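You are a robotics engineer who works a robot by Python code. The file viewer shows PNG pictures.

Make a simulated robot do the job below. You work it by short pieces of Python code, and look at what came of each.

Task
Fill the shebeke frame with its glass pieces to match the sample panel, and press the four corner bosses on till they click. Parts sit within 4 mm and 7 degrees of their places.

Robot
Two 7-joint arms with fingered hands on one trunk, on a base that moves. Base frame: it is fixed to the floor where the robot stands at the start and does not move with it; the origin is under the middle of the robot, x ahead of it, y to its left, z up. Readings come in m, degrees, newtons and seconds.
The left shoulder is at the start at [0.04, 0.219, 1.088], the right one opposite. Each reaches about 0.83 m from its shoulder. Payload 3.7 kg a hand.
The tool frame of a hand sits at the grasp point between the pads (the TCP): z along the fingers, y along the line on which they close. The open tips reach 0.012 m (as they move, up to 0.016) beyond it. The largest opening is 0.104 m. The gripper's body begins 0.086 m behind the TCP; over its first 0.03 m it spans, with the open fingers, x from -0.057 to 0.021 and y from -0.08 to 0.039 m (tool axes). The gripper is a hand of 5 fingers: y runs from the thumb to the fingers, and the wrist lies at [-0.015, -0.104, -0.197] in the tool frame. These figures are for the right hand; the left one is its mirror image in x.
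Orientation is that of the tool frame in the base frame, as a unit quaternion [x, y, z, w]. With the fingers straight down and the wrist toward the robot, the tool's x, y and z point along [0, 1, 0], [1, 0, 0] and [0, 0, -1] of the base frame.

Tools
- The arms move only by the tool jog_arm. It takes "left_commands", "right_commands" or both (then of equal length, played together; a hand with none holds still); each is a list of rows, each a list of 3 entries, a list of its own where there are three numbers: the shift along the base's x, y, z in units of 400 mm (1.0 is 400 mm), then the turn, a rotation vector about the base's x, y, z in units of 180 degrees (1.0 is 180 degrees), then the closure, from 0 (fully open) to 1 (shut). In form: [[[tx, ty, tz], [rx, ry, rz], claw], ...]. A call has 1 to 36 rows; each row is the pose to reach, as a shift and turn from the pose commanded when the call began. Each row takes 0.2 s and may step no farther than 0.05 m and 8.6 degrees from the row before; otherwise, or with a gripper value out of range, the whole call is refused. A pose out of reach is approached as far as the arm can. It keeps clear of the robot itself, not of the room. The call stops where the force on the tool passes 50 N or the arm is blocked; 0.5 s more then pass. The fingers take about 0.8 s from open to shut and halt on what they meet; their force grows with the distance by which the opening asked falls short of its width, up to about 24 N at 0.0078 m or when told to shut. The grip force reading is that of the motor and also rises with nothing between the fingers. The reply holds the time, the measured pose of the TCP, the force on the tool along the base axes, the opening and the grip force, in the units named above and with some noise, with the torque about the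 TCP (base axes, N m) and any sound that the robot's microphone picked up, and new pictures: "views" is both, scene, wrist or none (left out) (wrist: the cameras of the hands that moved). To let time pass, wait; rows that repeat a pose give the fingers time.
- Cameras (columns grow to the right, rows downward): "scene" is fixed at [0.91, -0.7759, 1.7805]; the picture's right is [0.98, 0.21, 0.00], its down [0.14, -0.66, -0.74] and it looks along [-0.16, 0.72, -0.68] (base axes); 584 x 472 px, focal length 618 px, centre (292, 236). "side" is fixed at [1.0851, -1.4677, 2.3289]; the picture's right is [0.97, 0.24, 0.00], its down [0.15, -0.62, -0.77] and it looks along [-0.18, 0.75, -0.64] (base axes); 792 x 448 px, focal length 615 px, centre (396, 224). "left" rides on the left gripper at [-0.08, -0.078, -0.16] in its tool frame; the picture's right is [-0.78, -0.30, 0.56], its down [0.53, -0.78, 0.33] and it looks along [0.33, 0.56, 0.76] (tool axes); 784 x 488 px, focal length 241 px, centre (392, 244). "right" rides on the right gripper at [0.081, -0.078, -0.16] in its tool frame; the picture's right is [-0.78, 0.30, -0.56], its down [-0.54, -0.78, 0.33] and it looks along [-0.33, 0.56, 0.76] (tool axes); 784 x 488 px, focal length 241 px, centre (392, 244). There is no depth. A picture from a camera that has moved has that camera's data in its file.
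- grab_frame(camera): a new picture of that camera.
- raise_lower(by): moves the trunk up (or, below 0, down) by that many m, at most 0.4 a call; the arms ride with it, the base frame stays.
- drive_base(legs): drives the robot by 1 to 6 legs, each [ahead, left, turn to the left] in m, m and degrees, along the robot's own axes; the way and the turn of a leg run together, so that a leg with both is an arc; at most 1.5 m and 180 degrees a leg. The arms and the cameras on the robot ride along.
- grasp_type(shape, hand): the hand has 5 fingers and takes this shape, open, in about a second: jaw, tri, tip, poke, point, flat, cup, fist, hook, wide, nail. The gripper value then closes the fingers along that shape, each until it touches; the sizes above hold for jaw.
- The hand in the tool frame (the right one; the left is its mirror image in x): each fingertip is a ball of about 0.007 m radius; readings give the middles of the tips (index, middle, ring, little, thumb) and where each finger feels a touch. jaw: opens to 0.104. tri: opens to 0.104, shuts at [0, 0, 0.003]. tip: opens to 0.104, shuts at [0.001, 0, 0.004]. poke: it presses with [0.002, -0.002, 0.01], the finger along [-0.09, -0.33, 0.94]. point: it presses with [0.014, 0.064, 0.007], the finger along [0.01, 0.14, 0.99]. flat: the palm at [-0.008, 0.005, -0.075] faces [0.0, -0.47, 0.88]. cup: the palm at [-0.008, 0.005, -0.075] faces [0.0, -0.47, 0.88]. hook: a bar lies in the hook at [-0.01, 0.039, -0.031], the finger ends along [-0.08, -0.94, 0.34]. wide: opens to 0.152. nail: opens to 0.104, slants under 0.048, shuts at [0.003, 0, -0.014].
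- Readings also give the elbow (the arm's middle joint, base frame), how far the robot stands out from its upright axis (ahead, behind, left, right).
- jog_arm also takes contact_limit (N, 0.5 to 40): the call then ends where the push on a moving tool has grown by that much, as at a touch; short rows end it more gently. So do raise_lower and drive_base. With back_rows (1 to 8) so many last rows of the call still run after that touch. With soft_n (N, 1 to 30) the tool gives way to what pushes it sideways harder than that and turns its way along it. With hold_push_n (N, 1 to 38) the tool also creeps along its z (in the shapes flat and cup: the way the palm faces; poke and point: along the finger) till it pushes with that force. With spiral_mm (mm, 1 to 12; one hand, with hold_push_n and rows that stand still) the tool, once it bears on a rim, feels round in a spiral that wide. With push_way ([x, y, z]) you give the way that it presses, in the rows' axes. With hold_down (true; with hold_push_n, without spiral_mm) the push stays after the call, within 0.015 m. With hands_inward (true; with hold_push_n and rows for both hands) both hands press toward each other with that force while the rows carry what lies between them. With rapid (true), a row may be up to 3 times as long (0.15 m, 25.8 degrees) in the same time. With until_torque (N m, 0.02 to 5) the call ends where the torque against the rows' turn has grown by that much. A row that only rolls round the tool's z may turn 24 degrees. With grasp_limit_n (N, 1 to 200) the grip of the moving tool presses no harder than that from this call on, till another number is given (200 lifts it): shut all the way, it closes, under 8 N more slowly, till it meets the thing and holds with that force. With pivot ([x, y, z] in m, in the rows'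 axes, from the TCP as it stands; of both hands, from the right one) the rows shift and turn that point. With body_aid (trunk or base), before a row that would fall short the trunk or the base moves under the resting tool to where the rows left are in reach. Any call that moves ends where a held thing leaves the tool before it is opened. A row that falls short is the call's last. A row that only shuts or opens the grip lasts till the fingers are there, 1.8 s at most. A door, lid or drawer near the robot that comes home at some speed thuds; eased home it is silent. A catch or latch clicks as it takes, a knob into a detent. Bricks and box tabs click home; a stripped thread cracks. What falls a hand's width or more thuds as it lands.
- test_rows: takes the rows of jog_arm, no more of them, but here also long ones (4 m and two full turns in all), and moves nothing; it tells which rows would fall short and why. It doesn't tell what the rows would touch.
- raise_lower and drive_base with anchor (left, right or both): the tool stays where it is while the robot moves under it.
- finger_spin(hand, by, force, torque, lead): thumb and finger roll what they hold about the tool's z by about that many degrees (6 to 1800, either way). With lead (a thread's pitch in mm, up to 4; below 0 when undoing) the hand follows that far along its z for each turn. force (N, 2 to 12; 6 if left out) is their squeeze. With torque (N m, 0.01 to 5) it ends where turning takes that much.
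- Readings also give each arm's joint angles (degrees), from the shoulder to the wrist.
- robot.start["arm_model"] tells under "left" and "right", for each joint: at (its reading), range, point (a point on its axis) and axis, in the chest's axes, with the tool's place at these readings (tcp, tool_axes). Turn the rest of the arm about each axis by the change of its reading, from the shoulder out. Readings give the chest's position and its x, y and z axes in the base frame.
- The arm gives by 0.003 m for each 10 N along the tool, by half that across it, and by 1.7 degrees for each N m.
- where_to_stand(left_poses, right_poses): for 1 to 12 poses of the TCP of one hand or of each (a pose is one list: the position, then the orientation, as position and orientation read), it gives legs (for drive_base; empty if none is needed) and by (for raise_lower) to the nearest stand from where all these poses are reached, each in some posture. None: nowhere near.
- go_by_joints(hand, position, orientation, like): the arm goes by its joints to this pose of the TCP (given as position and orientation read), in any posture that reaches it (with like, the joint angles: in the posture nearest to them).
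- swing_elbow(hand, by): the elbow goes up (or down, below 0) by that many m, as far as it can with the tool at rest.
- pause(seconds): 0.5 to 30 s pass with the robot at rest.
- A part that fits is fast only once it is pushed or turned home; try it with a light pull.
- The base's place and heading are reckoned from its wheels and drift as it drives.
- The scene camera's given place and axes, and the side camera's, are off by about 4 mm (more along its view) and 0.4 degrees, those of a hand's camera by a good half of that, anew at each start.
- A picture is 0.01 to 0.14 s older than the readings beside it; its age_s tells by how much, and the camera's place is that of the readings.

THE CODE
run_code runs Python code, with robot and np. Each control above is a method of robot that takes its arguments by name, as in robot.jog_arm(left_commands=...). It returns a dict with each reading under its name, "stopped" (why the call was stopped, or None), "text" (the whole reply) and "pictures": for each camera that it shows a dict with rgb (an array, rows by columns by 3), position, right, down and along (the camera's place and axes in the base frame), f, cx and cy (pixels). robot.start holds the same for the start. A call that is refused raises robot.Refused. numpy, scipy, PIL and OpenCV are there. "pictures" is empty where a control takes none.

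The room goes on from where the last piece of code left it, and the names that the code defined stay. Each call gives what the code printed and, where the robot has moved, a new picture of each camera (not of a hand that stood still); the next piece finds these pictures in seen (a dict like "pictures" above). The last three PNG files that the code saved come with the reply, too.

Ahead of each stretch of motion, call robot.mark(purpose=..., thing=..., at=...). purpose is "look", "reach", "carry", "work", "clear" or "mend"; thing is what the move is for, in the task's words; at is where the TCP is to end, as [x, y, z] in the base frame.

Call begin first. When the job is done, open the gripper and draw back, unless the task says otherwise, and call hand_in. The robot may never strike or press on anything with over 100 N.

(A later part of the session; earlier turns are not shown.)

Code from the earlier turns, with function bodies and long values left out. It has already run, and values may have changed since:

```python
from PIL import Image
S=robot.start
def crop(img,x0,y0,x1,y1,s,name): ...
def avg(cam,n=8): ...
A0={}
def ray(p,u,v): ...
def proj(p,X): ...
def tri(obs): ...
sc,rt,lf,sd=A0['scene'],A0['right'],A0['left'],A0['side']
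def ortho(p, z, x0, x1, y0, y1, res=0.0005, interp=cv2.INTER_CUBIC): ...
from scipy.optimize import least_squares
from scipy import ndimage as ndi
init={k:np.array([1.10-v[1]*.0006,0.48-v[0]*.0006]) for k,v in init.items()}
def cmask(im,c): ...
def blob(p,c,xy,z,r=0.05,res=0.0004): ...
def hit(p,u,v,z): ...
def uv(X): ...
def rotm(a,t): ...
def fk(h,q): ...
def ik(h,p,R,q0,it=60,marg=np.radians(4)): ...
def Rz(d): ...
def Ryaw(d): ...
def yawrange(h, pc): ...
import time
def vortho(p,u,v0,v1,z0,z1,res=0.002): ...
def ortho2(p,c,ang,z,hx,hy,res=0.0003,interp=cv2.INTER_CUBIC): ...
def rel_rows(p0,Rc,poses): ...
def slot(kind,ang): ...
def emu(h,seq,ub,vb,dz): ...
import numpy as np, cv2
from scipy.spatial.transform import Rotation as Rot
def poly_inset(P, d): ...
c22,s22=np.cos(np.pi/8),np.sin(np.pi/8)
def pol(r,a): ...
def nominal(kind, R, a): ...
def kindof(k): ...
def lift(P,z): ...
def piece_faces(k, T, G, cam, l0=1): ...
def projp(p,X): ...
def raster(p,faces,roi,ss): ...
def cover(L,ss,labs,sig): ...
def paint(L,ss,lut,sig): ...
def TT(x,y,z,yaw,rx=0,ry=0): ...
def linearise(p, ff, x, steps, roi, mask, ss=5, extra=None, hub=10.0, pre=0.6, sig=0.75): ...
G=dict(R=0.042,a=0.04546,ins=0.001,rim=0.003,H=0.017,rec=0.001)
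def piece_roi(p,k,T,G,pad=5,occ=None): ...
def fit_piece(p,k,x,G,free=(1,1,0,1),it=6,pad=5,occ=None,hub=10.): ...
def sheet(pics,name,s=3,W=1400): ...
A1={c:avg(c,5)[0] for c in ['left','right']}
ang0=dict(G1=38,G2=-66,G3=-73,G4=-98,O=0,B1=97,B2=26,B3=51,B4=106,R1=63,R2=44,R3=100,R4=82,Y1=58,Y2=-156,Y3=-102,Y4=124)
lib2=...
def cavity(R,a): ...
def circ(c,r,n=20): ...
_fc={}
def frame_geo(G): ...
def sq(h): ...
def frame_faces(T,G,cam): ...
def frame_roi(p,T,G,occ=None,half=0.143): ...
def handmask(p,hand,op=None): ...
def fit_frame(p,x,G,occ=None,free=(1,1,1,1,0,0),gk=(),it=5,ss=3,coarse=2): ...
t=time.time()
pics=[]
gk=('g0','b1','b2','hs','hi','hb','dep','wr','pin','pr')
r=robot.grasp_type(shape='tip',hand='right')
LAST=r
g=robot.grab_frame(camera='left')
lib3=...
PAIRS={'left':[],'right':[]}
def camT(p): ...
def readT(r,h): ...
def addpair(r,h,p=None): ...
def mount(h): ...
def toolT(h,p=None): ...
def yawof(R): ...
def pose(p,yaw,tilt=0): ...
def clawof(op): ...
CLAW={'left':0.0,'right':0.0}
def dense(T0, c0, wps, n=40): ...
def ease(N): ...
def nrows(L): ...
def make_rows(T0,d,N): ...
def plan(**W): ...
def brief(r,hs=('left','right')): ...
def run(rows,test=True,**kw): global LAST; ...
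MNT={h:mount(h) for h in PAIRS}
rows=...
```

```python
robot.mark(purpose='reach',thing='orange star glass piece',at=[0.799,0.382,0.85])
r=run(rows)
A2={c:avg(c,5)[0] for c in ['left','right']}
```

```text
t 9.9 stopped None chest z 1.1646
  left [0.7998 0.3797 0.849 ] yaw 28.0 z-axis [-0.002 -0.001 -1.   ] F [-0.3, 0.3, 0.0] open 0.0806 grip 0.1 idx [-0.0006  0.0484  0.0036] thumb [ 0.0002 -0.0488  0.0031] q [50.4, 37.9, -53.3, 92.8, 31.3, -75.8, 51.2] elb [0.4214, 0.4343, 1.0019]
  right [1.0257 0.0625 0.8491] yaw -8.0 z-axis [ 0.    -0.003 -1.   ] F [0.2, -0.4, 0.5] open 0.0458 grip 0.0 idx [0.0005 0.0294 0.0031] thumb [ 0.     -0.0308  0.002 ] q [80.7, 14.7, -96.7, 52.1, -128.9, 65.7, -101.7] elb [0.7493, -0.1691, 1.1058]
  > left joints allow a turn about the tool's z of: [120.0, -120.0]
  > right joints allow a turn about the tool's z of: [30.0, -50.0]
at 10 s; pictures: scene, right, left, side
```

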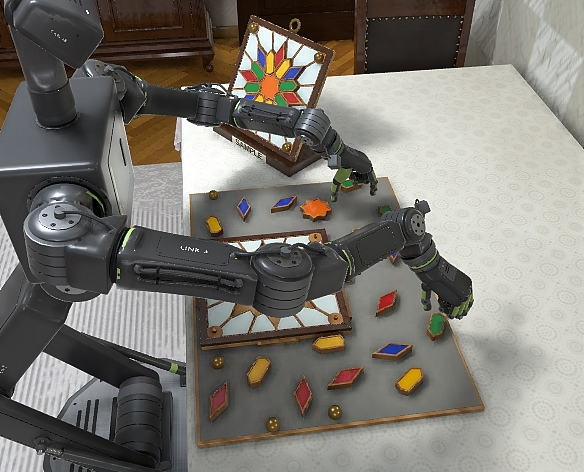

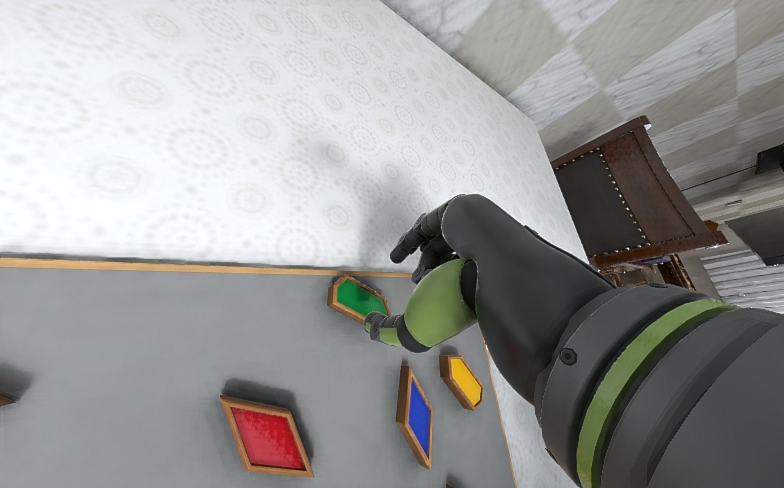

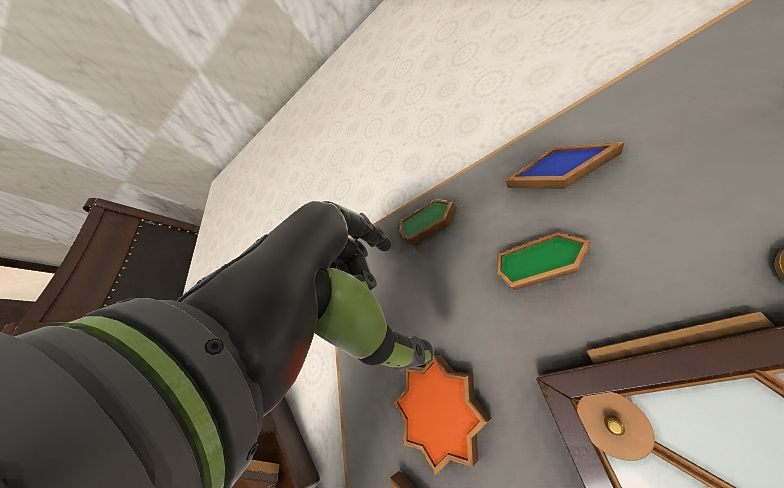

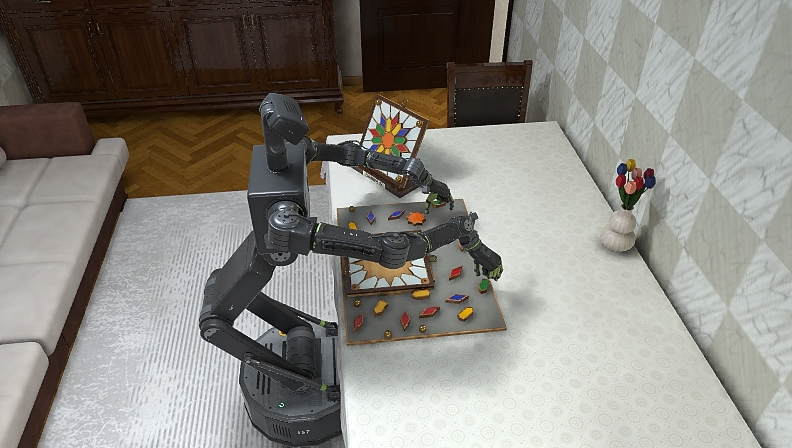

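```python
print(r['text'])
sc2=avg('scene',4)[0];sd2=avg('side',4)[0]
Image.fromarray(np.hstack([cv2.resize(p['rgb'][165:455,180:500],None,fx=2.2,fy=2.2,interpolation=cv2.INTER_CUBIC) for p in (sc,sc2)])).save('a.png')
PC={k:np.array([*init[k],0.80,ang0[k]]) for k in init}
X=hit(A2['left'],438,411,0.80);print(X)
pics=[];occ=handmask(A2['left'],'left')
best=min([fit_piece(A2['left'],'O',[*X,a],G,occ=occ) for a in (0,15,30)],key=lambda t:t[1]);print(best[0],best[1]);pics.append(best[2])
PC['O']=best[0]
for h,ks in [('left',['G2','G3','B1']),('right',['G4','R1','B2','Y1'])]:
    occ=handmask(A2[h],h)
    for k in ks:
        b=blob(A2[h],k[0],init[k],0.80)
        x,rms,pic=fit_piece(A2[h],k,[*b['c'],0.80,ang0[k]],G,occ=occ);pics.append(pic);print(k,np.round(x,4),rms,init[k])
sheet(pics,'b.png',4)
```

```text
time: 9.9
left_position: [0.798, 0.3799, 0.8502]
left_orientation: [0.515, 0.857, -0.001, 0.0]
left_ft_force: [-0.3, 0.3, 0.0]
left_ft_torque: [0.0, 0.01, 0.03]
left_opening: 0.0806
left_gripper_force: 0.1
left_shape: tip
left_fingertips: [[-0.0006, 0.0484, 0.0036], [0.0085, -0.0046, -0.0467], [0.0241, -0.0061, -0.0552], [0.0368, -0.0082, -0.0614], [0.0002, -0.0488, 0.0031]]
left_joint angles: [50.4, 37.9, -53.3, 92.8, 31.3, -75.8, 51.2]
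left_elbow: [0.4214, 0.4343, 1.0019]
right_position: [1.0247, 0.0618, 0.8494]
right_orientation: [0.754, 0.657, -0.001, 0.001]
right_ft_force: [0.2, -0.4, 0.5]
right_ft_torque: [-0.05, 0.0, -0.02]
right_opening: 0.0458
right_gripper_force: 0.0
right_shape: tip
right_fingertips: [[0.0005, 0.0294, 0.0031], [-0.009, -0.0032, -0.048], [-0.025, -0.0073, -0.0548], [-0.0367, -0.0081, -0.0613], [0.0, -0.0308, 0.002]]
right_joint angles: [80.7, 14.7, -96.7, 52.1, -128.9, 65.7, -101.7]
right_elbow: [0.7493, -0.1691, 1.1058]
left joints allow a turn about the tool's z of: [120.0, -120.0]
right joints allow a turn about the tool's z of: [30.0, -50.0]
trunk travel left (down, up): [-0.394, 0.077]
robot x, y, heading: [0.3269, -0.026, 20.0]
stands out: [0.739, 0.346, 0.481, 0.35]
chest position: [0.3301, -0.0248, 1.1646]
chest axes: [[0.9393, 0.3432, -0.0032], [-0.3432, 0.9393, -0.0006], [0.0028, 0.0017, 1.0]]
[0.7117865  0.36142799 0.8       ]
[0.71144342 0.36461369 0.8        3.45052798] 12.064326971058122
G2 [  0.8848   0.3853   0.8    -65.4874] 8.708767771332699 [0.89   0.3888]
G3 [  0.8308   0.2844   0.8    -72.7351] 11.173847299806116 [0.836  0.2868]
B1 [ 0.9122  0.262   0.8    96.2934] 9.947690632638157 [0.9212 0.267 ]
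G4 [ 1.02450e+00  5.86000e-02  8.00000e-01 -9.78942e+01] 12.902458999263459 [1.031  0.0636]
R1 [ 0.9155  0.0976  0.8    64.5312] 14.517214249630108 [0.9218 0.105 ]
B2 [ 0.9419 -0.0271  0.8    26.4197] 10.70320461079483 [ 0.947 -0.021]
Y1 [ 0.9816 -0.09    0.8    57.8993] 8.235702211270072 [ 0.986 -0.081]
at 10 s; pictures: a.png
```

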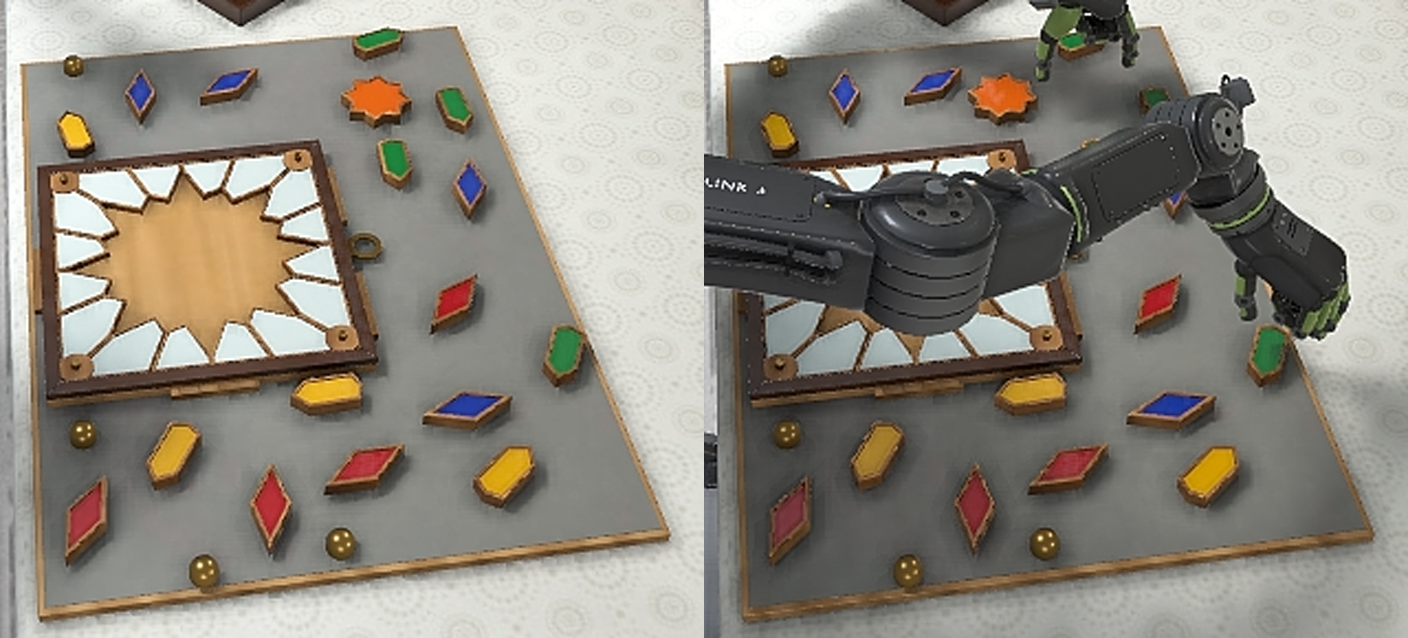

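```python
def fit_geo(p,k,x,G,occ,gk=('ins','rim','H','rec'),it=5):
    x=np.r_[x,[G[q] for q in gk]];sca=np.linalg.norm(x[:3]-p['position'])/p['f']
    st=np.r_[.4*sca,.4*sca,0,np.degrees(.4*sca/0.03),[.4*sca]*len(gk)];fr=st>0
    def ff(x):
        g=dict(G);g.update(zip(gk,x[4:]));return p,piece_faces(k,TT(*x[:4]),g,p['position'])[0]
    for i in range(it):
        roi,m,ex=piece_roi(p,k,TT(*x[:4]),G,4,occ)
        A,b,rms,pic=linearise(p,ff,x,st,roi,m,6,ex,pre=0.6,sig=0.65)
        x[fr]+=1.1*np.linalg.solve(A[np.ix_(fr,fr)]*(1+1e-3*np.eye(fr.sum())),b[fr])
    return x,rms,pic
pics=[]
for h,ks in [('left',['O','G2','G3','B1']),('right',['G4','R1','B2','Y1'])]:
    occ=handmask(A2[h],h)
    for k in ks:
        b=blob(A2[h],k[0],PC[k][:2],0.797)
        x,rms,pic=fit_piece(A2[h],k,[*b['c'],0.797,PC[k][3]],G,occ=occ)
        x,rms,pic=fit_geo(A2[h],k,x,G,occ,it=8);pics.append(pic);print(k,np.round(x[:4],4),np.round(x[4:]*1000,2),round(rms,1))
sheet(pics,'b.png',4,1800)
```

```text
O [0.7103 0.3654 0.797  3.6249] [ 1.5   3.29 13.13  1.54] 8.9
Traceback (most recent call last):
  File "code18", line 18, in <module>
    x,rms,pic=fit_geo(A2[h],k,x,G,occ,it=8);pics.append(pic);print(k,np.round(x[:4],4),np.round(x[4:]*1000,2),round(rms,1))
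              ~~~~~~~^^^^^^^^^^^^^^^^^^^^^^
  File "code18", line 10, in fit_geo
    x[fr]+=1.1*np.linalg.solve(A[np.ix_(fr,fr)]*(1+1e-3*np.eye(fr.sum())),b[fr])
               ~~~~~~~~~~~~~~~^^^^^^^^^^^^^^^^^^^^^^^^^^^^^^^^^^^^^^^^^^^^^^^^^^
numpy.linalg.LinAlgError: Singular matrix
at 10 s; pictures: none, as the robot has not moved
```

```python
def fit_geo(p,k,x,G,occ,gk=('ins','rim','H','rec'),it=5):
    x=np.r_[x,[G[q] for q in gk]];sca=np.linalg.norm(x[:3]-p['position'])/p['f']
    st=np.r_[.4*sca,.4*sca,0,np.degrees(.4*sca/0.03),[.4*sca]*len(gk)];fr=st>0
    def ff(x):
        g=dict(G);g.update(zip(gk,x[4:]));return p,piece_faces(k,TT(*x[:4]),g,p['position'])[0]
    for i in range(it):
        roi,m,ex=piece_roi(p,k,TT(*x[:4]),G,4,occ)
        A,b,rms,pic=linearise(p,ff,x,st,roi,m,6,ex,pre=0.6,sig=0.65)
        x[fr]+=1.1*np.linalg.solve(A[np.ix_(fr,fr)]+np.diag(30/st[fr]**2),b[fr])
    return x,rms,pic
G.update(H=0.014,rec=0.0013,ins=0.0012)
pics=[]
for h,ks in [('left',['O','G2','G3','B1']),('right',['G4','R1','B2','Y1'])]:
    occ=handmask(A2[h],h)
    for k in ks:
        b=blob(A2[h],k[0],PC[k][:2],0.797)
        x,rms,pic=fit_piece(A2[h],k,[*b['c'],0.797,PC[k][3]],G,occ=occ)
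        x,rms,pic=fit_geo(A2[h],k,x,G,occ,it=10);pics.append(pic);print(k,np.round(x[:4],4),np.round(x[4:]*1000,2),round(rms,1))
sheet(pics,'b.png',4,1900)
```

```text
O [0.7102 0.3653 0.797  3.6119] [ 1.52  3.33 12.59  1.42] 8.9
G2 [  0.8859   0.388    0.797  -67.7028] [ 0.29  3.45 14.22  3.23] 6.6
G3 [  0.8318   0.2842   0.797  -72.5592] [ 0.64  3.6  10.48  5.14] 10.5
B1 [ 0.9143  0.262   0.797  96.1025] [-0.17  3.76 12.66  2.94] 8.1
G4 [ 1.02540e+00  5.78000e-02  7.97000e-01 -9.80297e+01] [ 0.58  3.67 12.51  6.61] 12.5
R1 [ 0.9147  0.0966  0.797  64.2775] [ 0.37  2.57 10.07  6.89] 12.0
B2 [ 0.9417 -0.03    0.797  26.9435] [-0.56  3.8  14.03  2.95] 7.0
Y1 [ 0.982  -0.0925  0.797  57.9022] [ 0.18  4.14 13.05  6.45] 7.6
at 10 s; pictures: b.png
```

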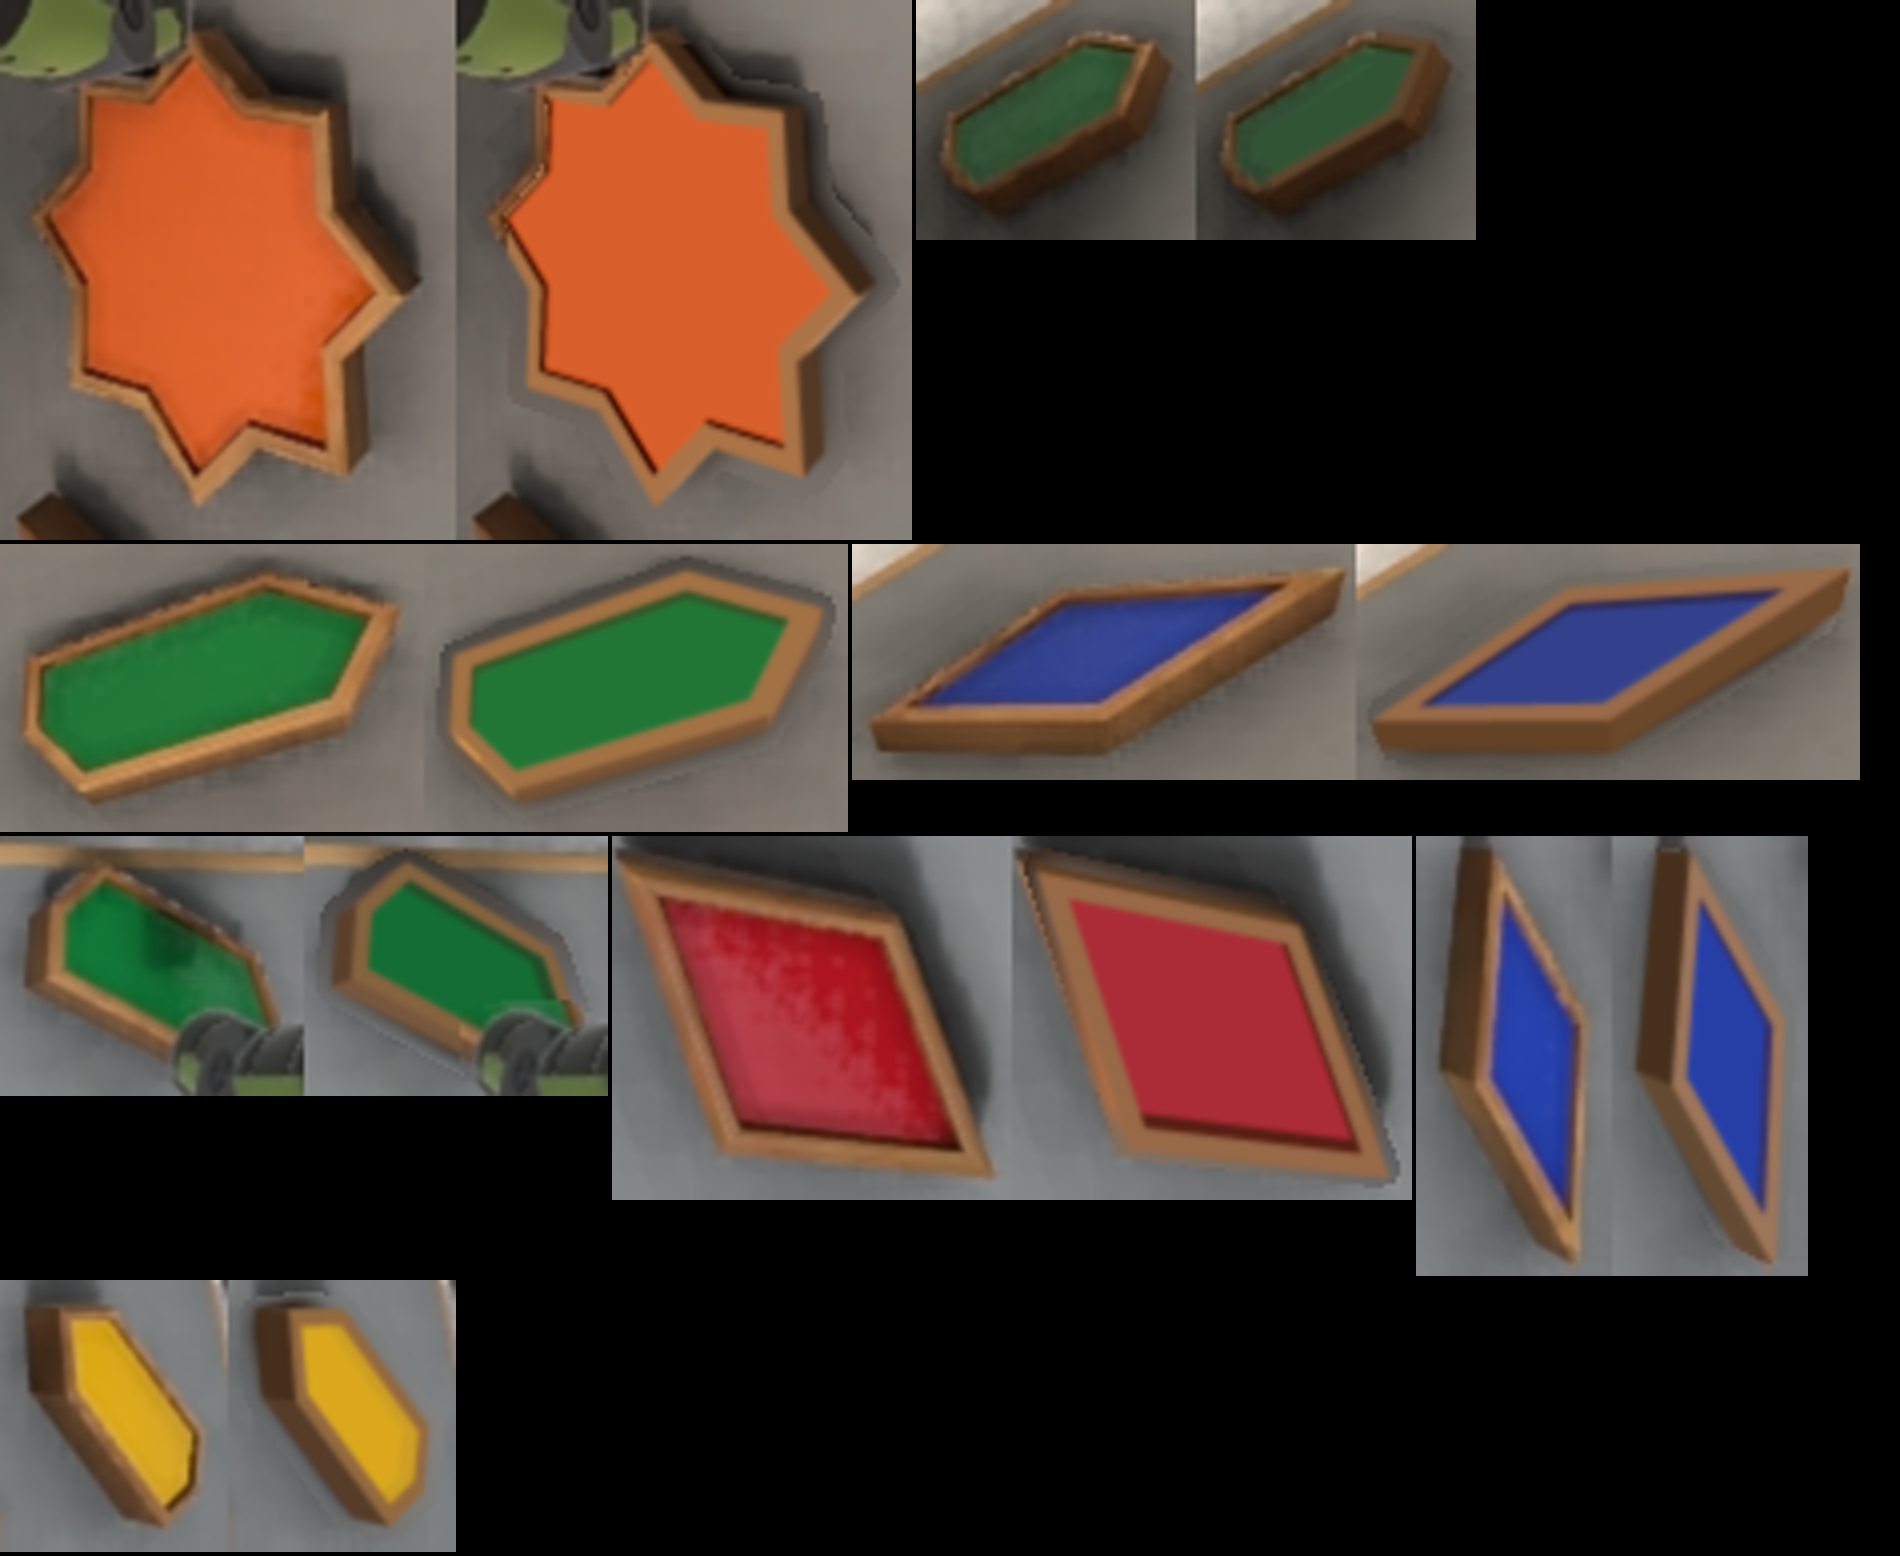

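```python
G.update(H=0.014,rec=0.0014,rim=0.0033)
INS={'S':0.0014,'P':0.0006,'D':0.0002}
def Gk(k): 
    g=dict(G);g['ins']=INS[kindof(k)];return g
def fit_piece(p,k,x,G,free=(1,1,0,1),it=6,pad=4,occ=None,hub=10.,coarse=None):
    x=np.array(x,float);sca=np.linalg.norm(x[:3]-p['position'])/p['f']
    st=np.array([.4*sca,.4*sca,.4*sca,np.degrees(.4*sca/0.03),np.degrees(.4*sca/0.02),np.degrees(.4*sca/0.02)])[:len(x)]*free;fr=np.array(free)>0
    if coarse is None: coarse=it-3
    for i in range(it):
        rr=piece_roi(p,k,TT(*x),G,pad,occ)
        if rr is None or rr[1].sum()<100: return None,99,None
        roi,m,ex=rr;big=i<coarse
        A,b,rms,pic=linearise(p,lambda x:(p,piece_faces(k,TT(*x),G,p['position'])[0]),x,st,roi,m,5,ex,hub=2*hub if big else hub,pre=1.5 if big else .6,sig=1.55 if big else .7)
        x[fr]+=1.2*np.linalg.solve(A[np.ix_(fr,fr)]+np.diag(10/st[fr]**2),b[fr])
    return x,rms,pic
VIEWS={'sc':(A0['scene'],'scene',0),'sd':(A0['side'],'side',0),'l0':(A0['left'],'left',0),'r0':(A0['right'],'right',0),'l1':(A1['left'],'left',1),'r1':(A1['right'],'right',1),'l2':(A2['left'],'left',1),'r2':(A2['right'],'right',1)}
OBS=[];YAWS={}
t=time.time()
for nm,(p,cam,ep) in VIEWS.items():
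    occ=handmask(p,cam) if cam in('left','right') else None
    for k in init:
        key=k;xy=init[k]
        if k=='O' and nm in('l2','r2'): key='O2';xy=PC['O'][:2]
        F_,top,bot=piece_faces(k,TT(*xy,0.797,ang0[k]),Gk(k),p['position']);q=projp(p,top)
        Hh,Ww=p['rgb'].shape[:2]
        if (xy@p['along'][:2]+0.8*p['along'][2]-p['position']@p['along'])<0.05 or q.min()<3 or q[:,0].max()>Ww-4 or q[:,1].max()>Hh-4: continue
        if occ is not None and occ[q[:,1].astype(int),q[:,0].astype(int)].mean()>0.3: continue
        b=blob(p,k[0],xy,0.797,r=0.04)
        if b is None or b['area']<200: continue
        x,rms,pic=fit_piece(p,k,[*b['c'],0.797,ang0[k] if k!='O' else 4.5],Gk(k),occ=occ,it=6,coarse=2)
        if x is None: continue
        OBS.append((nm,key,projp(p,x[:3])[0],0.25));YAWS.setdefault(key,{})[nm]=x[3]
    if nm in('r2',): continue
    x,rms,pic,A=fit_frame(p,[0.663,0.099,0.80,20.8,0,0] if cam in('left','right') else [0.6655,0.104,0.803,20.3,0,0],G,occ,free=(1,1,0 if nm=='l2' else 1,1,0,0) if nm=='l2' else (1,1,1,1,1,1),it=9,coarse=4)
    print(nm,np.round(x,4),round(rms,1),time.time()-t)
    pts={'l1':[(.1,.1),(-.1,.1),(.1,-.1),(-.05,0)],'l2':[(.11,.11)]}.get(nm,[(.1,.1),(-.1,.1),(.1,-.1),(-.1,-.1)])
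    if nm!='l2':
        for c in pts: OBS.append((nm,c,projp(p,(TT(*x)@[*c,0,1])[:3])[0],0.15))
print(len(OBS))
```

```text
sc [ 0.6651  0.1122  0.7986 20.3747 -0.2744  0.1492] 7.9 8.823349714279175
sd [ 0.6616  0.11    0.7984 20.7819 -0.2544  0.0425] 8.4 15.895553827285767
l0 [ 0.6631  0.0989  0.7973 21.1789 -0.0616 -0.2055] 7.1 26.803481101989746
r0 [ 0.6652  0.0994  0.8008 20.8995  0.1265 -0.0386] 6.3 38.5322744846344
l1 [ 6.62300e-01  9.62000e-02  7.95300e-01  2.08721e+01 -2.22200e-01
 -1.61000e-02] 7.0 51.698110818862915
r1 [ 0.6644  0.1007  0.7978 20.7042  0.18   -0.5621] 9.6 63.69605469703674
l2 [ 0.6638  0.0979  0.8    21.6985  0.      0.    ] 14.7 68.47991704940796
113
at 10 s; pictures: none, as the robot has not moved
```

```python
def se3(v):
    T=np.eye(4);T[:3,:3]=Rot.from_rotvec(v[3:6]).as_matrix();T[:3,3]=v[:3];return T
def setcam(p,T):
    q=dict(p);q.update(position=T[:3,3].copy(),right=T[:3,0].copy(),down=T[:3,1].copy(),along=T[:3,2].copy());return q
def bundle(OBS,VIEWS,vn=(0.0005,0.001)):
    keys=sorted({o[1] for o in OBS if isinstance(o[1],str)});vs=[v for v in VIEWS if VIEWS[v][1] in('left','right')]
    cams=['left','right','scene','side'];n0=24+3+1+5
    x0=np.r_[np.zeros(27),0.797,0.663,0.099,0.80,np.radians(20.8),1.0,np.concatenate([PC[k][:2] if k!='O2' else [0.711,0.365] for k in keys]),np.zeros(6*len(vs))]
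    if 'O' in keys: x0[n0+2*keys.index('O'):][:2]=init['O']
    C0={v:camT(VIEWS[v][0]) for v in VIEWS};nv=n0+2*len(keys)
    def cam_of(x,v):
        p,c,ep=VIEWS[v];T=C0[v]
        if v in vs:
            i=nv+6*vs.index(v);T=T@np.linalg.inv(MNT[c])@se3(x[i:i+6])@MNT[c]
        T=T@se3(x[6*cams.index(c):][:6])
        if ep==0:
            E=TT(x[24],x[25],0,np.degrees(x[26]));c0=TT(.33,0,0,0);T=c0@E@np.linalg.inv(c0)@T
        return setcam({k:p[k] for k in('f','cx','cy')},T)
    def res(x,raw=False):
        CC={v:cam_of(x,v) for v in VIEWS};out=[];Tf=TT(*x[28:31],np.degrees(x[31]))
        for v,k,uv_,s in OBS:
            X=np.r_[x[n0+2*keys.index(k):][:2],x[27]] if isinstance(k,str) else (Tf@[k[0]*x[32],k[1]*x[32],0,1])[:3]
            out.append((projp(CC[v],X)[0]-uv_)/(1 if raw else s))
        if raw: return np.array(out)
        pr=np.r_[np.tile([.0016]*3+[np.radians(.16)]*3,2),np.tile([.003,.003,.006]+[np.radians(.3)]*3,2),.004,.004,np.radians(.4)]
        return np.r_[np.ravel(out),x[:27]/pr,x[nv:]/np.tile([vn[0]]*3+[vn[1]]*3,len(vs))]
    s=least_squares(res,x0,loss='soft_l1',f_scale=1.5,x_scale=0.001);x=s.x
    sd_=np.sqrt(np.diag(np.linalg.inv(s.jac.T@s.jac)))
    for i,c in enumerate(cams): print(c,np.round(x[6*i:6*i+3]*1000,2),np.round(np.degrees(x[6*i+3:6*i+6]),3),'sd',np.round(sd_[6*i:6*i+3]*1000,2))
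    print('odo',np.round(x[24:26]*1000,1),np.degrees(x[26]),'ztop',x[27],sd_[27],'frame',np.round(x[28:31],4),np.degrees(x[31]),'scale',x[32],np.round(sd_[28:33],4))
    rr=res(x,True)
    for v in VIEWS:
        e=rr[[o[0]==v for o in OBS]]
        if len(e): print(v,len(e),np.round(np.sqrt((e**2).mean()),2),np.round(x[nv+6*vs.index(v):][:3]*1000,2) if v in vs else '',np.round(np.degrees(x[nv+6*vs.index(v):][3:6]),2) if v in vs else '')
    return dict(x=x,err={c:se3(x[6*i:6*i+6]) for i,c in enumerate(cams)},xy={k:x[n0+2*i:][:2] for i,k in enumerate(keys)},cam={v:cam_of(x,v) for v in VIEWS},rr=rr)
BA=bundle(OBS,VIEWS)
for k in BA['xy']: print(k,np.round(BA['xy'][k],4),{a:round(float(b),1) for a,b in YAWS[k].items()})
```

```text
left [-1.72 -1.51 -1.07] [0.026 0.14  0.277] sd [1.33 1.39 1.26]
right [-2.59  2.34 -0.6 ] [-0.185  0.03  -0.048] sd [1.4  1.26 1.17]
scene [-2.61  4.32 -0.52] [ 0.008 -0.353 -0.328] sd [2.14 2.04 2.03]
side [0.51 0.76 1.14] [-0.047 -0.175  0.014] sd [2.59 2.53 3.45]
odo [1.7 0.6] -0.17318449938652142 ztop 0.8028232774383568 0.0016191352845629438 frame [0.6597 0.0988 0.8038] 20.634481829393277 scale 0.987618141335785 [0.0012 0.0012 0.0016 0.0015 0.0017]
sc 21 0.1  
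sd 21 0.15  
l0 17 0.09 [-0.12 -0.08  0.09] [ 0.01 -0.02  0.03]
r0 20 0.13 [0.22 0.14 0.1 ] [-0.05  0.03 -0.01]
l1 15 1.15 [-0.02  0.27 -0.31] [ 0.01  0.01 -0.01]
r1 14 0.09 [-0.63 -0.21 -0.22] [ 0.07 -0.05 -0.02]
l2 2 0.03 [ 0.15 -0.09  0.01] [0. 0. 0.]
r2 3 0.08 [ 0.38 -0.15  0.22] [-0.    0.    0.04]
B1 [0.9119 0.2622] {'sc': 96.0, 'sd': 96.0, 'l0': 96.5, 'r0': 96.7, 'l1': 95.9, 'r1': 96.1, 'l2': 96.1}
B2 [ 0.9387 -0.0217] {'sc': 26.6, 'sd': 27.1, 'l0': 27.1, 'r0': 26.9, 'l1': 27.1, 'r1': 26.3, 'r2': 26.5}
B3 [0.6307 0.3693] {'sc': 51.0, 'sd': 51.3, 'l0': 51.5, 'r0': 51.8, 'l1': 51.0, 'r1': 51.2}
B4 [0.5379 0.3301] {'sc': 105.3, 'sd': 106.2, 'l0': 105.7, 'r0': 105.7, 'l1': 105.4, 'r1': 105.4}
G1 [0.782  0.4846] {'sc': 37.8, 'sd': 40.5, 'r0': 39.0, 'l1': 39.2, 'r1': 39.0}
G2 [0.8832 0.3861] {'sc': -67.6, 'sd': -67.6, 'l0': -65.9, 'r0': -65.7, 'l1': -66.2, 'r1': -67.0}
G3 [0.8307 0.2845] {'sc': -73.3, 'sd': -73.1, 'l0': -73.3, 'r0': -72.4, 'l1': -71.6, 'r1': -72.8, 'l2': -72.5}
G4 [1.019  0.0609] {'sc': -98.8, 'sd': -98.2, 'l0': -97.3, 'r0': -95.5, 'l1': -98.4, 'r1': -97.7}
O [0.7961 0.3795] {'sc': 5.0, 'sd': 5.9, 'l0': 5.6, 'r0': 5.8, 'l1': 5.6, 'r1': 5.4}
R1 [0.9128 0.1007] {'sc': 64.8, 'sd': 65.2, 'l0': 65.1, 'r0': 64.6, 'l1': 64.8, 'r1': 64.8, 'r2': 65.0}
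R2 [ 0.8595 -0.1028] {'sc': 43.8, 'sd': 44.8, 'l0': 44.1, 'r0': 43.8}
R3 [ 0.7889 -0.1577] {'sc': 100.7, 'sd': 101.3}
R4 [ 0.6425 -0.202 ] {'sc': 83.7, 'sd': 84.9, 'r0': 84.0}
Y1 [ 0.9772 -0.0829] {'sc': 58.4, 'sd': 58.0, 'r0': 57.4, 'r2': 58.3}
Y2 [ 0.8155 -0.0317] {'sc': -156.3, 'sd': -155.5, 'l0': -157.1, 'r0': -157.5}
Y3 [ 0.6961 -0.1237] {'sc': -102.4, 'sd': -101.3, 'l0': -101.7, 'r0': -102.0}
Y4 [0.4867 0.2514] {'sc': 122.4, 'sd': 123.3, 'l0': 124.5, 'r0': 123.5, 'l1': 124.4}
at 10 s; pictures: none, as the robot has not moved
```

```python
ERR=dict(BA['err']);ZT=BA['x'][27];FR=np.r_[BA['x'][28:31],np.degrees(BA['x'][31])];s_=BA['x'][32]
for k in ['R','a','hs','ho','hi','pin','pr']: G[k]*=s_
def cc(h,p): return setcam(p,camT(p)@ERR[h])
for k in init: PC[k]=np.r_[BA['xy'][k],ZT,np.median([v for n,v in YAWS[k].items() if n not in('sc','sd')] or [v+.3 for v in YAWS[k].values()])]
pics=[];pl=cc('left',A2['left']);occ=handmask(pl,'left')
x,rms,pic=fit_piece(pl,'O',[*hit(pl,438,411,ZT),3.6],Gk('O'),occ=occ);PC['O']=x
G['ins']=0.001
for h,ks in [('left',['O','G2','G3','B1']),('right',['G4','R1','B2','Y1'])]:
    p=cc(h,A2[h]);occ=handmask(p,h)
    for k in ks:
        x,rms,pic=fit_piece(p,k,PC[k],G,occ=occ)
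        x,rms,pic=fit_geo(p,k,x,G,occ,gk=('ins','rim','H'),it=8);pics.append(pic);print(k,np.round(x[:4],4),np.round(PC[k],4),np.round(x[4:]*1000,2),round(rms,1))
for nm in ['l0','r0','l1']:
    p=BA['cam'][nm];p=dict(p,rgb=VIEWS[nm][0]['rgb'])
    gk=('R','a','g0','b1','dep')
    x,rms,pic,A=fit_frame(p,[*FR,0,0],G,handmask(p,VIEWS[nm][1]),free=(1,1,0,1,0,0),gk=gk,it=5,coarse=0)
    print(nm,np.round(x[:4],4),np.round(x[6:]*1000,2),rms)
print(G)
```

```text
O [0.712  0.3646 0.8028 3.2778] [0.7121 0.3647 0.8028 3.3662] [ 1.6   3.25 12.72] 8.8
G2 [  0.8843   0.3858   0.8028 -67.9504] [  0.8832   0.3861   0.8028 -66.0672] [ 0.4   3.59 14.09] 6.5
G3 [  0.8309   0.2844   0.8028 -72.8207] [  0.8307   0.2845   0.8028 -72.4794] [0.64 3.84 9.94] 10.7
B1 [ 0.9118  0.2621  0.8028 95.8612] [ 0.9119  0.2622  0.8028 96.1426] [-1.00e-02  3.78e+00  1.27e+01] 8.4
G4 [ 1.0194e+00  6.2200e-02  8.0280e-01 -9.7732e+01] [ 1.01900e+00  6.09000e-02  8.02800e-01 -9.75026e+01] [ 0.83  3.86 12.1 ] 12.6
R1 [ 0.913   0.1004  0.8028 64.7477] [ 0.9128  0.1007  0.8028 64.8384] [0.23 3.05 8.53] 11.9
B2 [ 9.38800e-01 -2.25000e-02  8.02800e-01  2.69066e+01] [ 9.38700e-01 -2.17000e-02  8.02800e-01  2.68929e+01] [-0.18  3.85 13.33] 7.5
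Y1 [ 0.9776 -0.0832  0.8028 58.1452] [ 0.9772 -0.0829  0.8028 57.8611] [ 0.58  3.96 12.52] 7.5
l0 [ 0.6597  0.0987  0.8038 20.6995] [40.38 45.99 -0.16  3.19  6.16] 6.964526120757555
r0 [ 0.6598  0.0988  0.8038 20.6547] [40.37 45.05  0.2   3.82  5.19] 6.167726053009024
l1 [ 0.6596  0.0988  0.8038 20.6065] [40.12 47.79 -1.77  2.07  5.76] 6.8829701086888715
{'R': np.float64(0.04147996193610297), 'a': np.float64(0.044897120705124784), 'ins': 0.001, 'rim': 0.0033, 'H': 0.014, 'rec': 0.0014, 'g0': 0.0, 'b1': 0.0033, 'b2': 0.0032, 'hs': np.float64(0.13332844908033098), 'ho': np.float64(0.14814272120036773), 'hi': np.float64(0.13629130350433832), 'hb': 0.001, 'dep': 0.006, 'wr': 0.0, 'pin': np.float64(0.12246464952563733), 'pr': np.float64(0.01629569933204045), 'ph': 0.001}
at 10 s; pictures: none, as the robot has not moved
```

```python
G.update(R=0.040,a=0.046,ins=0.0005,rim=0.0035,H=0.014)
pics=[]
for h,ks in [('left',['O','G2','G3','B1']),('right',['G4','R1','B2','Y1'])]:
    p=cc(h,A2[h]);occ=handmask(p,h)
    for k in ks:
        x,rms,pic=fit_piece(p,k,PC[k],G,occ=occ)
        gk=('ins','rim','H','a') if k[0] in 'GY' else ('ins','rim','H')
        x,rms,pic=fit_geo(p,k,x,G,occ,gk=gk,it=8);pics.append(pic);print(k,np.round(x[:4],4),np.round(x[4:]*1000,2),round(rms,1))
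p=cc('left',A2['left'])
a=ortho2(p,PC['O'][:2],PC['O'][3],ZT,0.05,0.05,0.000125)
b=ortho2(p,PC['G3'][:2],PC['G3'][3],ZT,0.05,0.025,0.000125)
c=ortho2(cc('right',A2['right']),PC['R1'][:2],PC['R1'][3],ZT,0.05,0.025,0.000125)
for im,kd in [(a,'S'),(b,'P'),(c,'D')]:
    P_,_=nominal(kd,G['R'],G['a']);q=np.c_[im.shape[1]/2-P_[:,1]/0.000125,im.shape[0]/2-P_[:,0]/0.000125]-.5
    cv2.polylines(im,[np.round(q*16).astype(np.int32)],True,(0,255,255),1,cv2.LINE_AA,4)
Image.fromarray(np.hstack([a,b,c])).save('a.png')
crop(A2['left']['rgb'],520,300,784,488,5,'b.png')
```

```text
O [0.712  0.3646 0.8028 3.3309] [ 0.54  3.31 12.67] 8.9
G2 [  0.8834   0.3873   0.8028 -67.6468] [ 0.36  3.33 14.11 47.96] 6.6
G3 [  0.8307   0.2845   0.8028 -72.7856] [ 0.52  3.65 10.94 46.32] 9.2
B1 [ 0.9118  0.2621  0.8028 95.851 ] [ 0.35  3.76 12.85] 7.9
G4 [ 1.01920e+00  6.12000e-02  8.02800e-01 -9.81063e+01] [ 0.41  3.79 12.08 46.81] 12.2
R1 [ 0.9131  0.1005  0.8028 64.8615] [0.48 3.13 8.74] 12.0
B2 [ 9.38800e-01 -2.25000e-02  8.02800e-01  2.69238e+01] [ 0.2   3.82 13.47] 7.5
Y1 [ 0.9776 -0.0834  0.8028 57.8893] [ 0.36  3.57 13.12 46.01] 6.7
at 10 s; pictures: a.png, b.png
```

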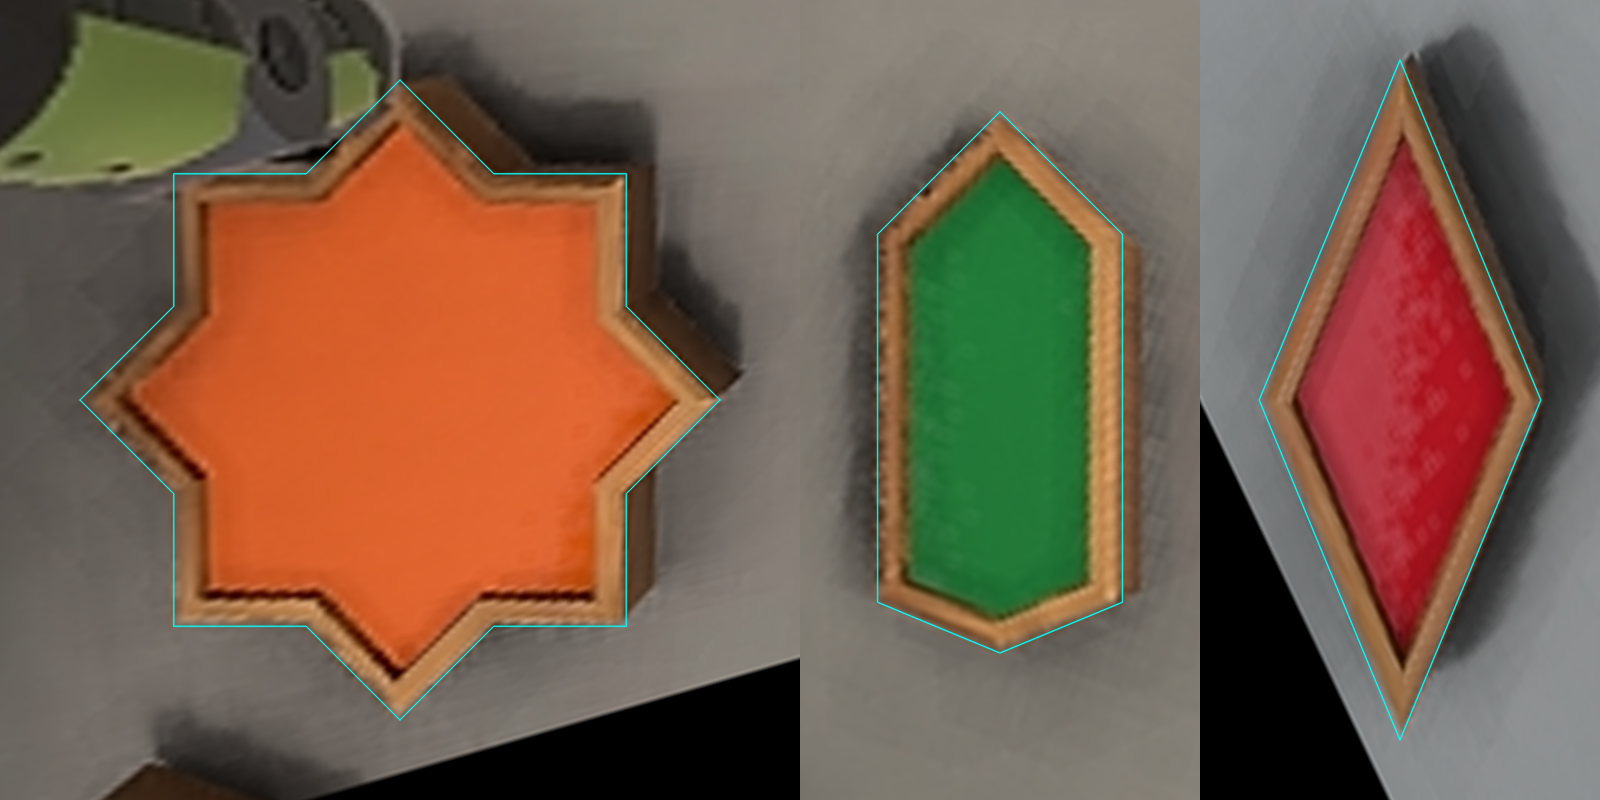

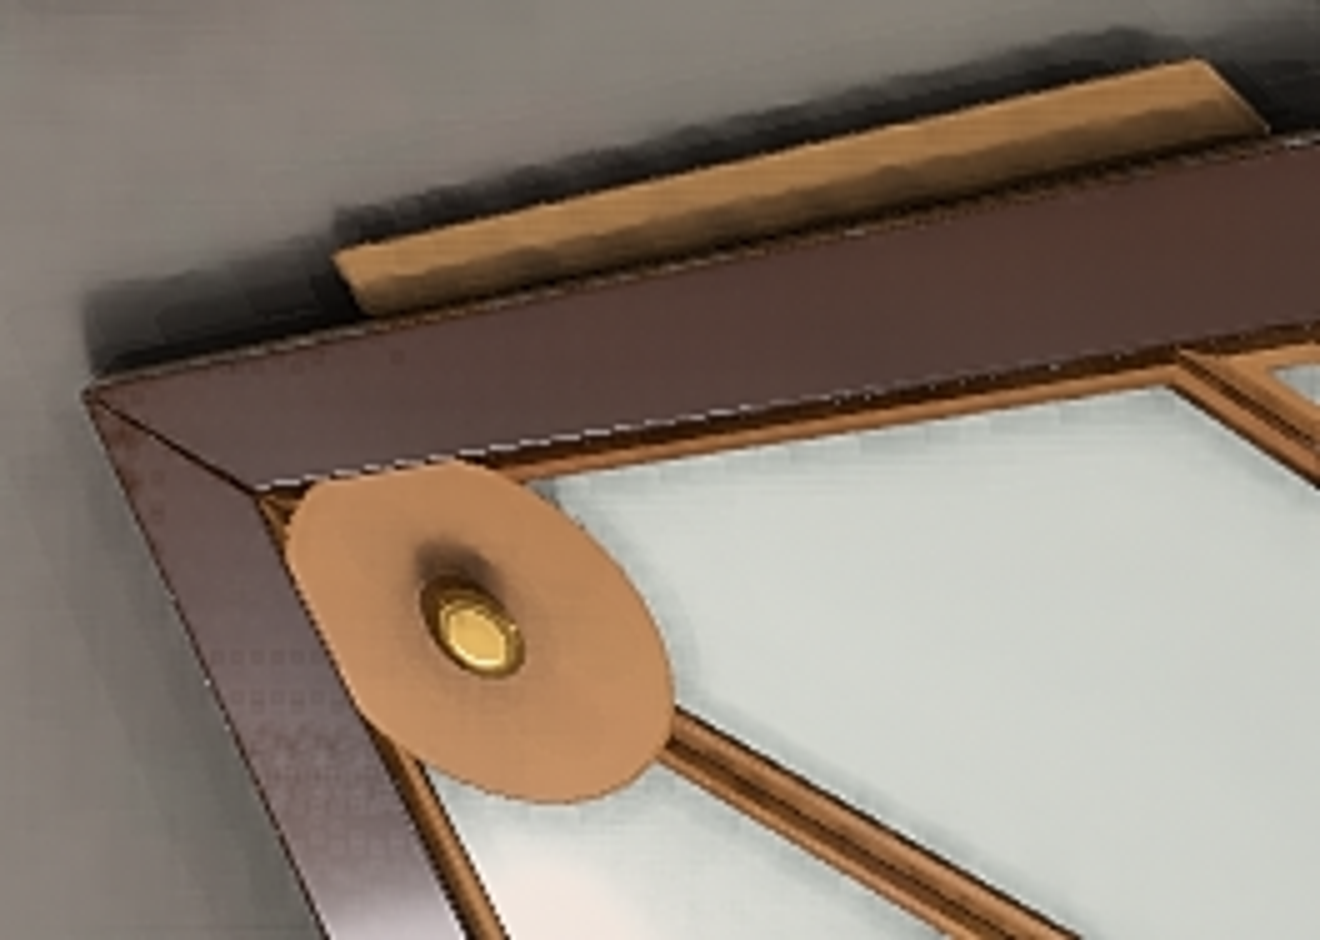

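```python
G.update(ins=0.0005,rim=0.0035,H=0.014)
robot.mark(purpose='reach',thing='orange star glass piece',at=[0.712,0.3646,0.80])
r=run(plan(left=[(pose([0.712,0.3646,0.845],25.8),clawof(0.075)),(pose([0.712,0.3646,0.822],25.8),clawof(0.075))]))
RAW={}
def snap(h,n=5):
    raw=avg(h,n)[0];RAW[h]=raw;p=cc(h,raw);return p,handmask(p,h)
p,occ=snap('left');x,rms,pic=fit_piece(p,'O',PC['O'],G,occ=occ);print(x,rms);sheet([pic],'a.png',5)
VIEWS['l3']=(RAW['left'],'left',1);OBS.append(('l3','O2',projp(p,x[:3])[0],0.25))
```

```text
t 11.3 stopped None chest z 1.1646
  left [0.7122 0.3669 0.8224] yaw 25.9 z-axis [ 0.003  0.    -1.   ] F [0.0, 0.9, -0.6] open 0.0745 grip 0.0 idx [-0.001   0.0437  0.0039] thumb [ 0.0001 -0.0463  0.0033] q [38.0, 49.5, -51.9, 111.5, 28.1, -74.6, 57.9] elb [0.3433, 0.4584, 0.9951]
  > left joints allow a turn about the tool's z of: [210.0, -120.0]
[0.71154573 0.36610123 0.80282328 2.8391396 ] 12.535943303315573
at 11 s; pictures: scene, left, side, a.png
```

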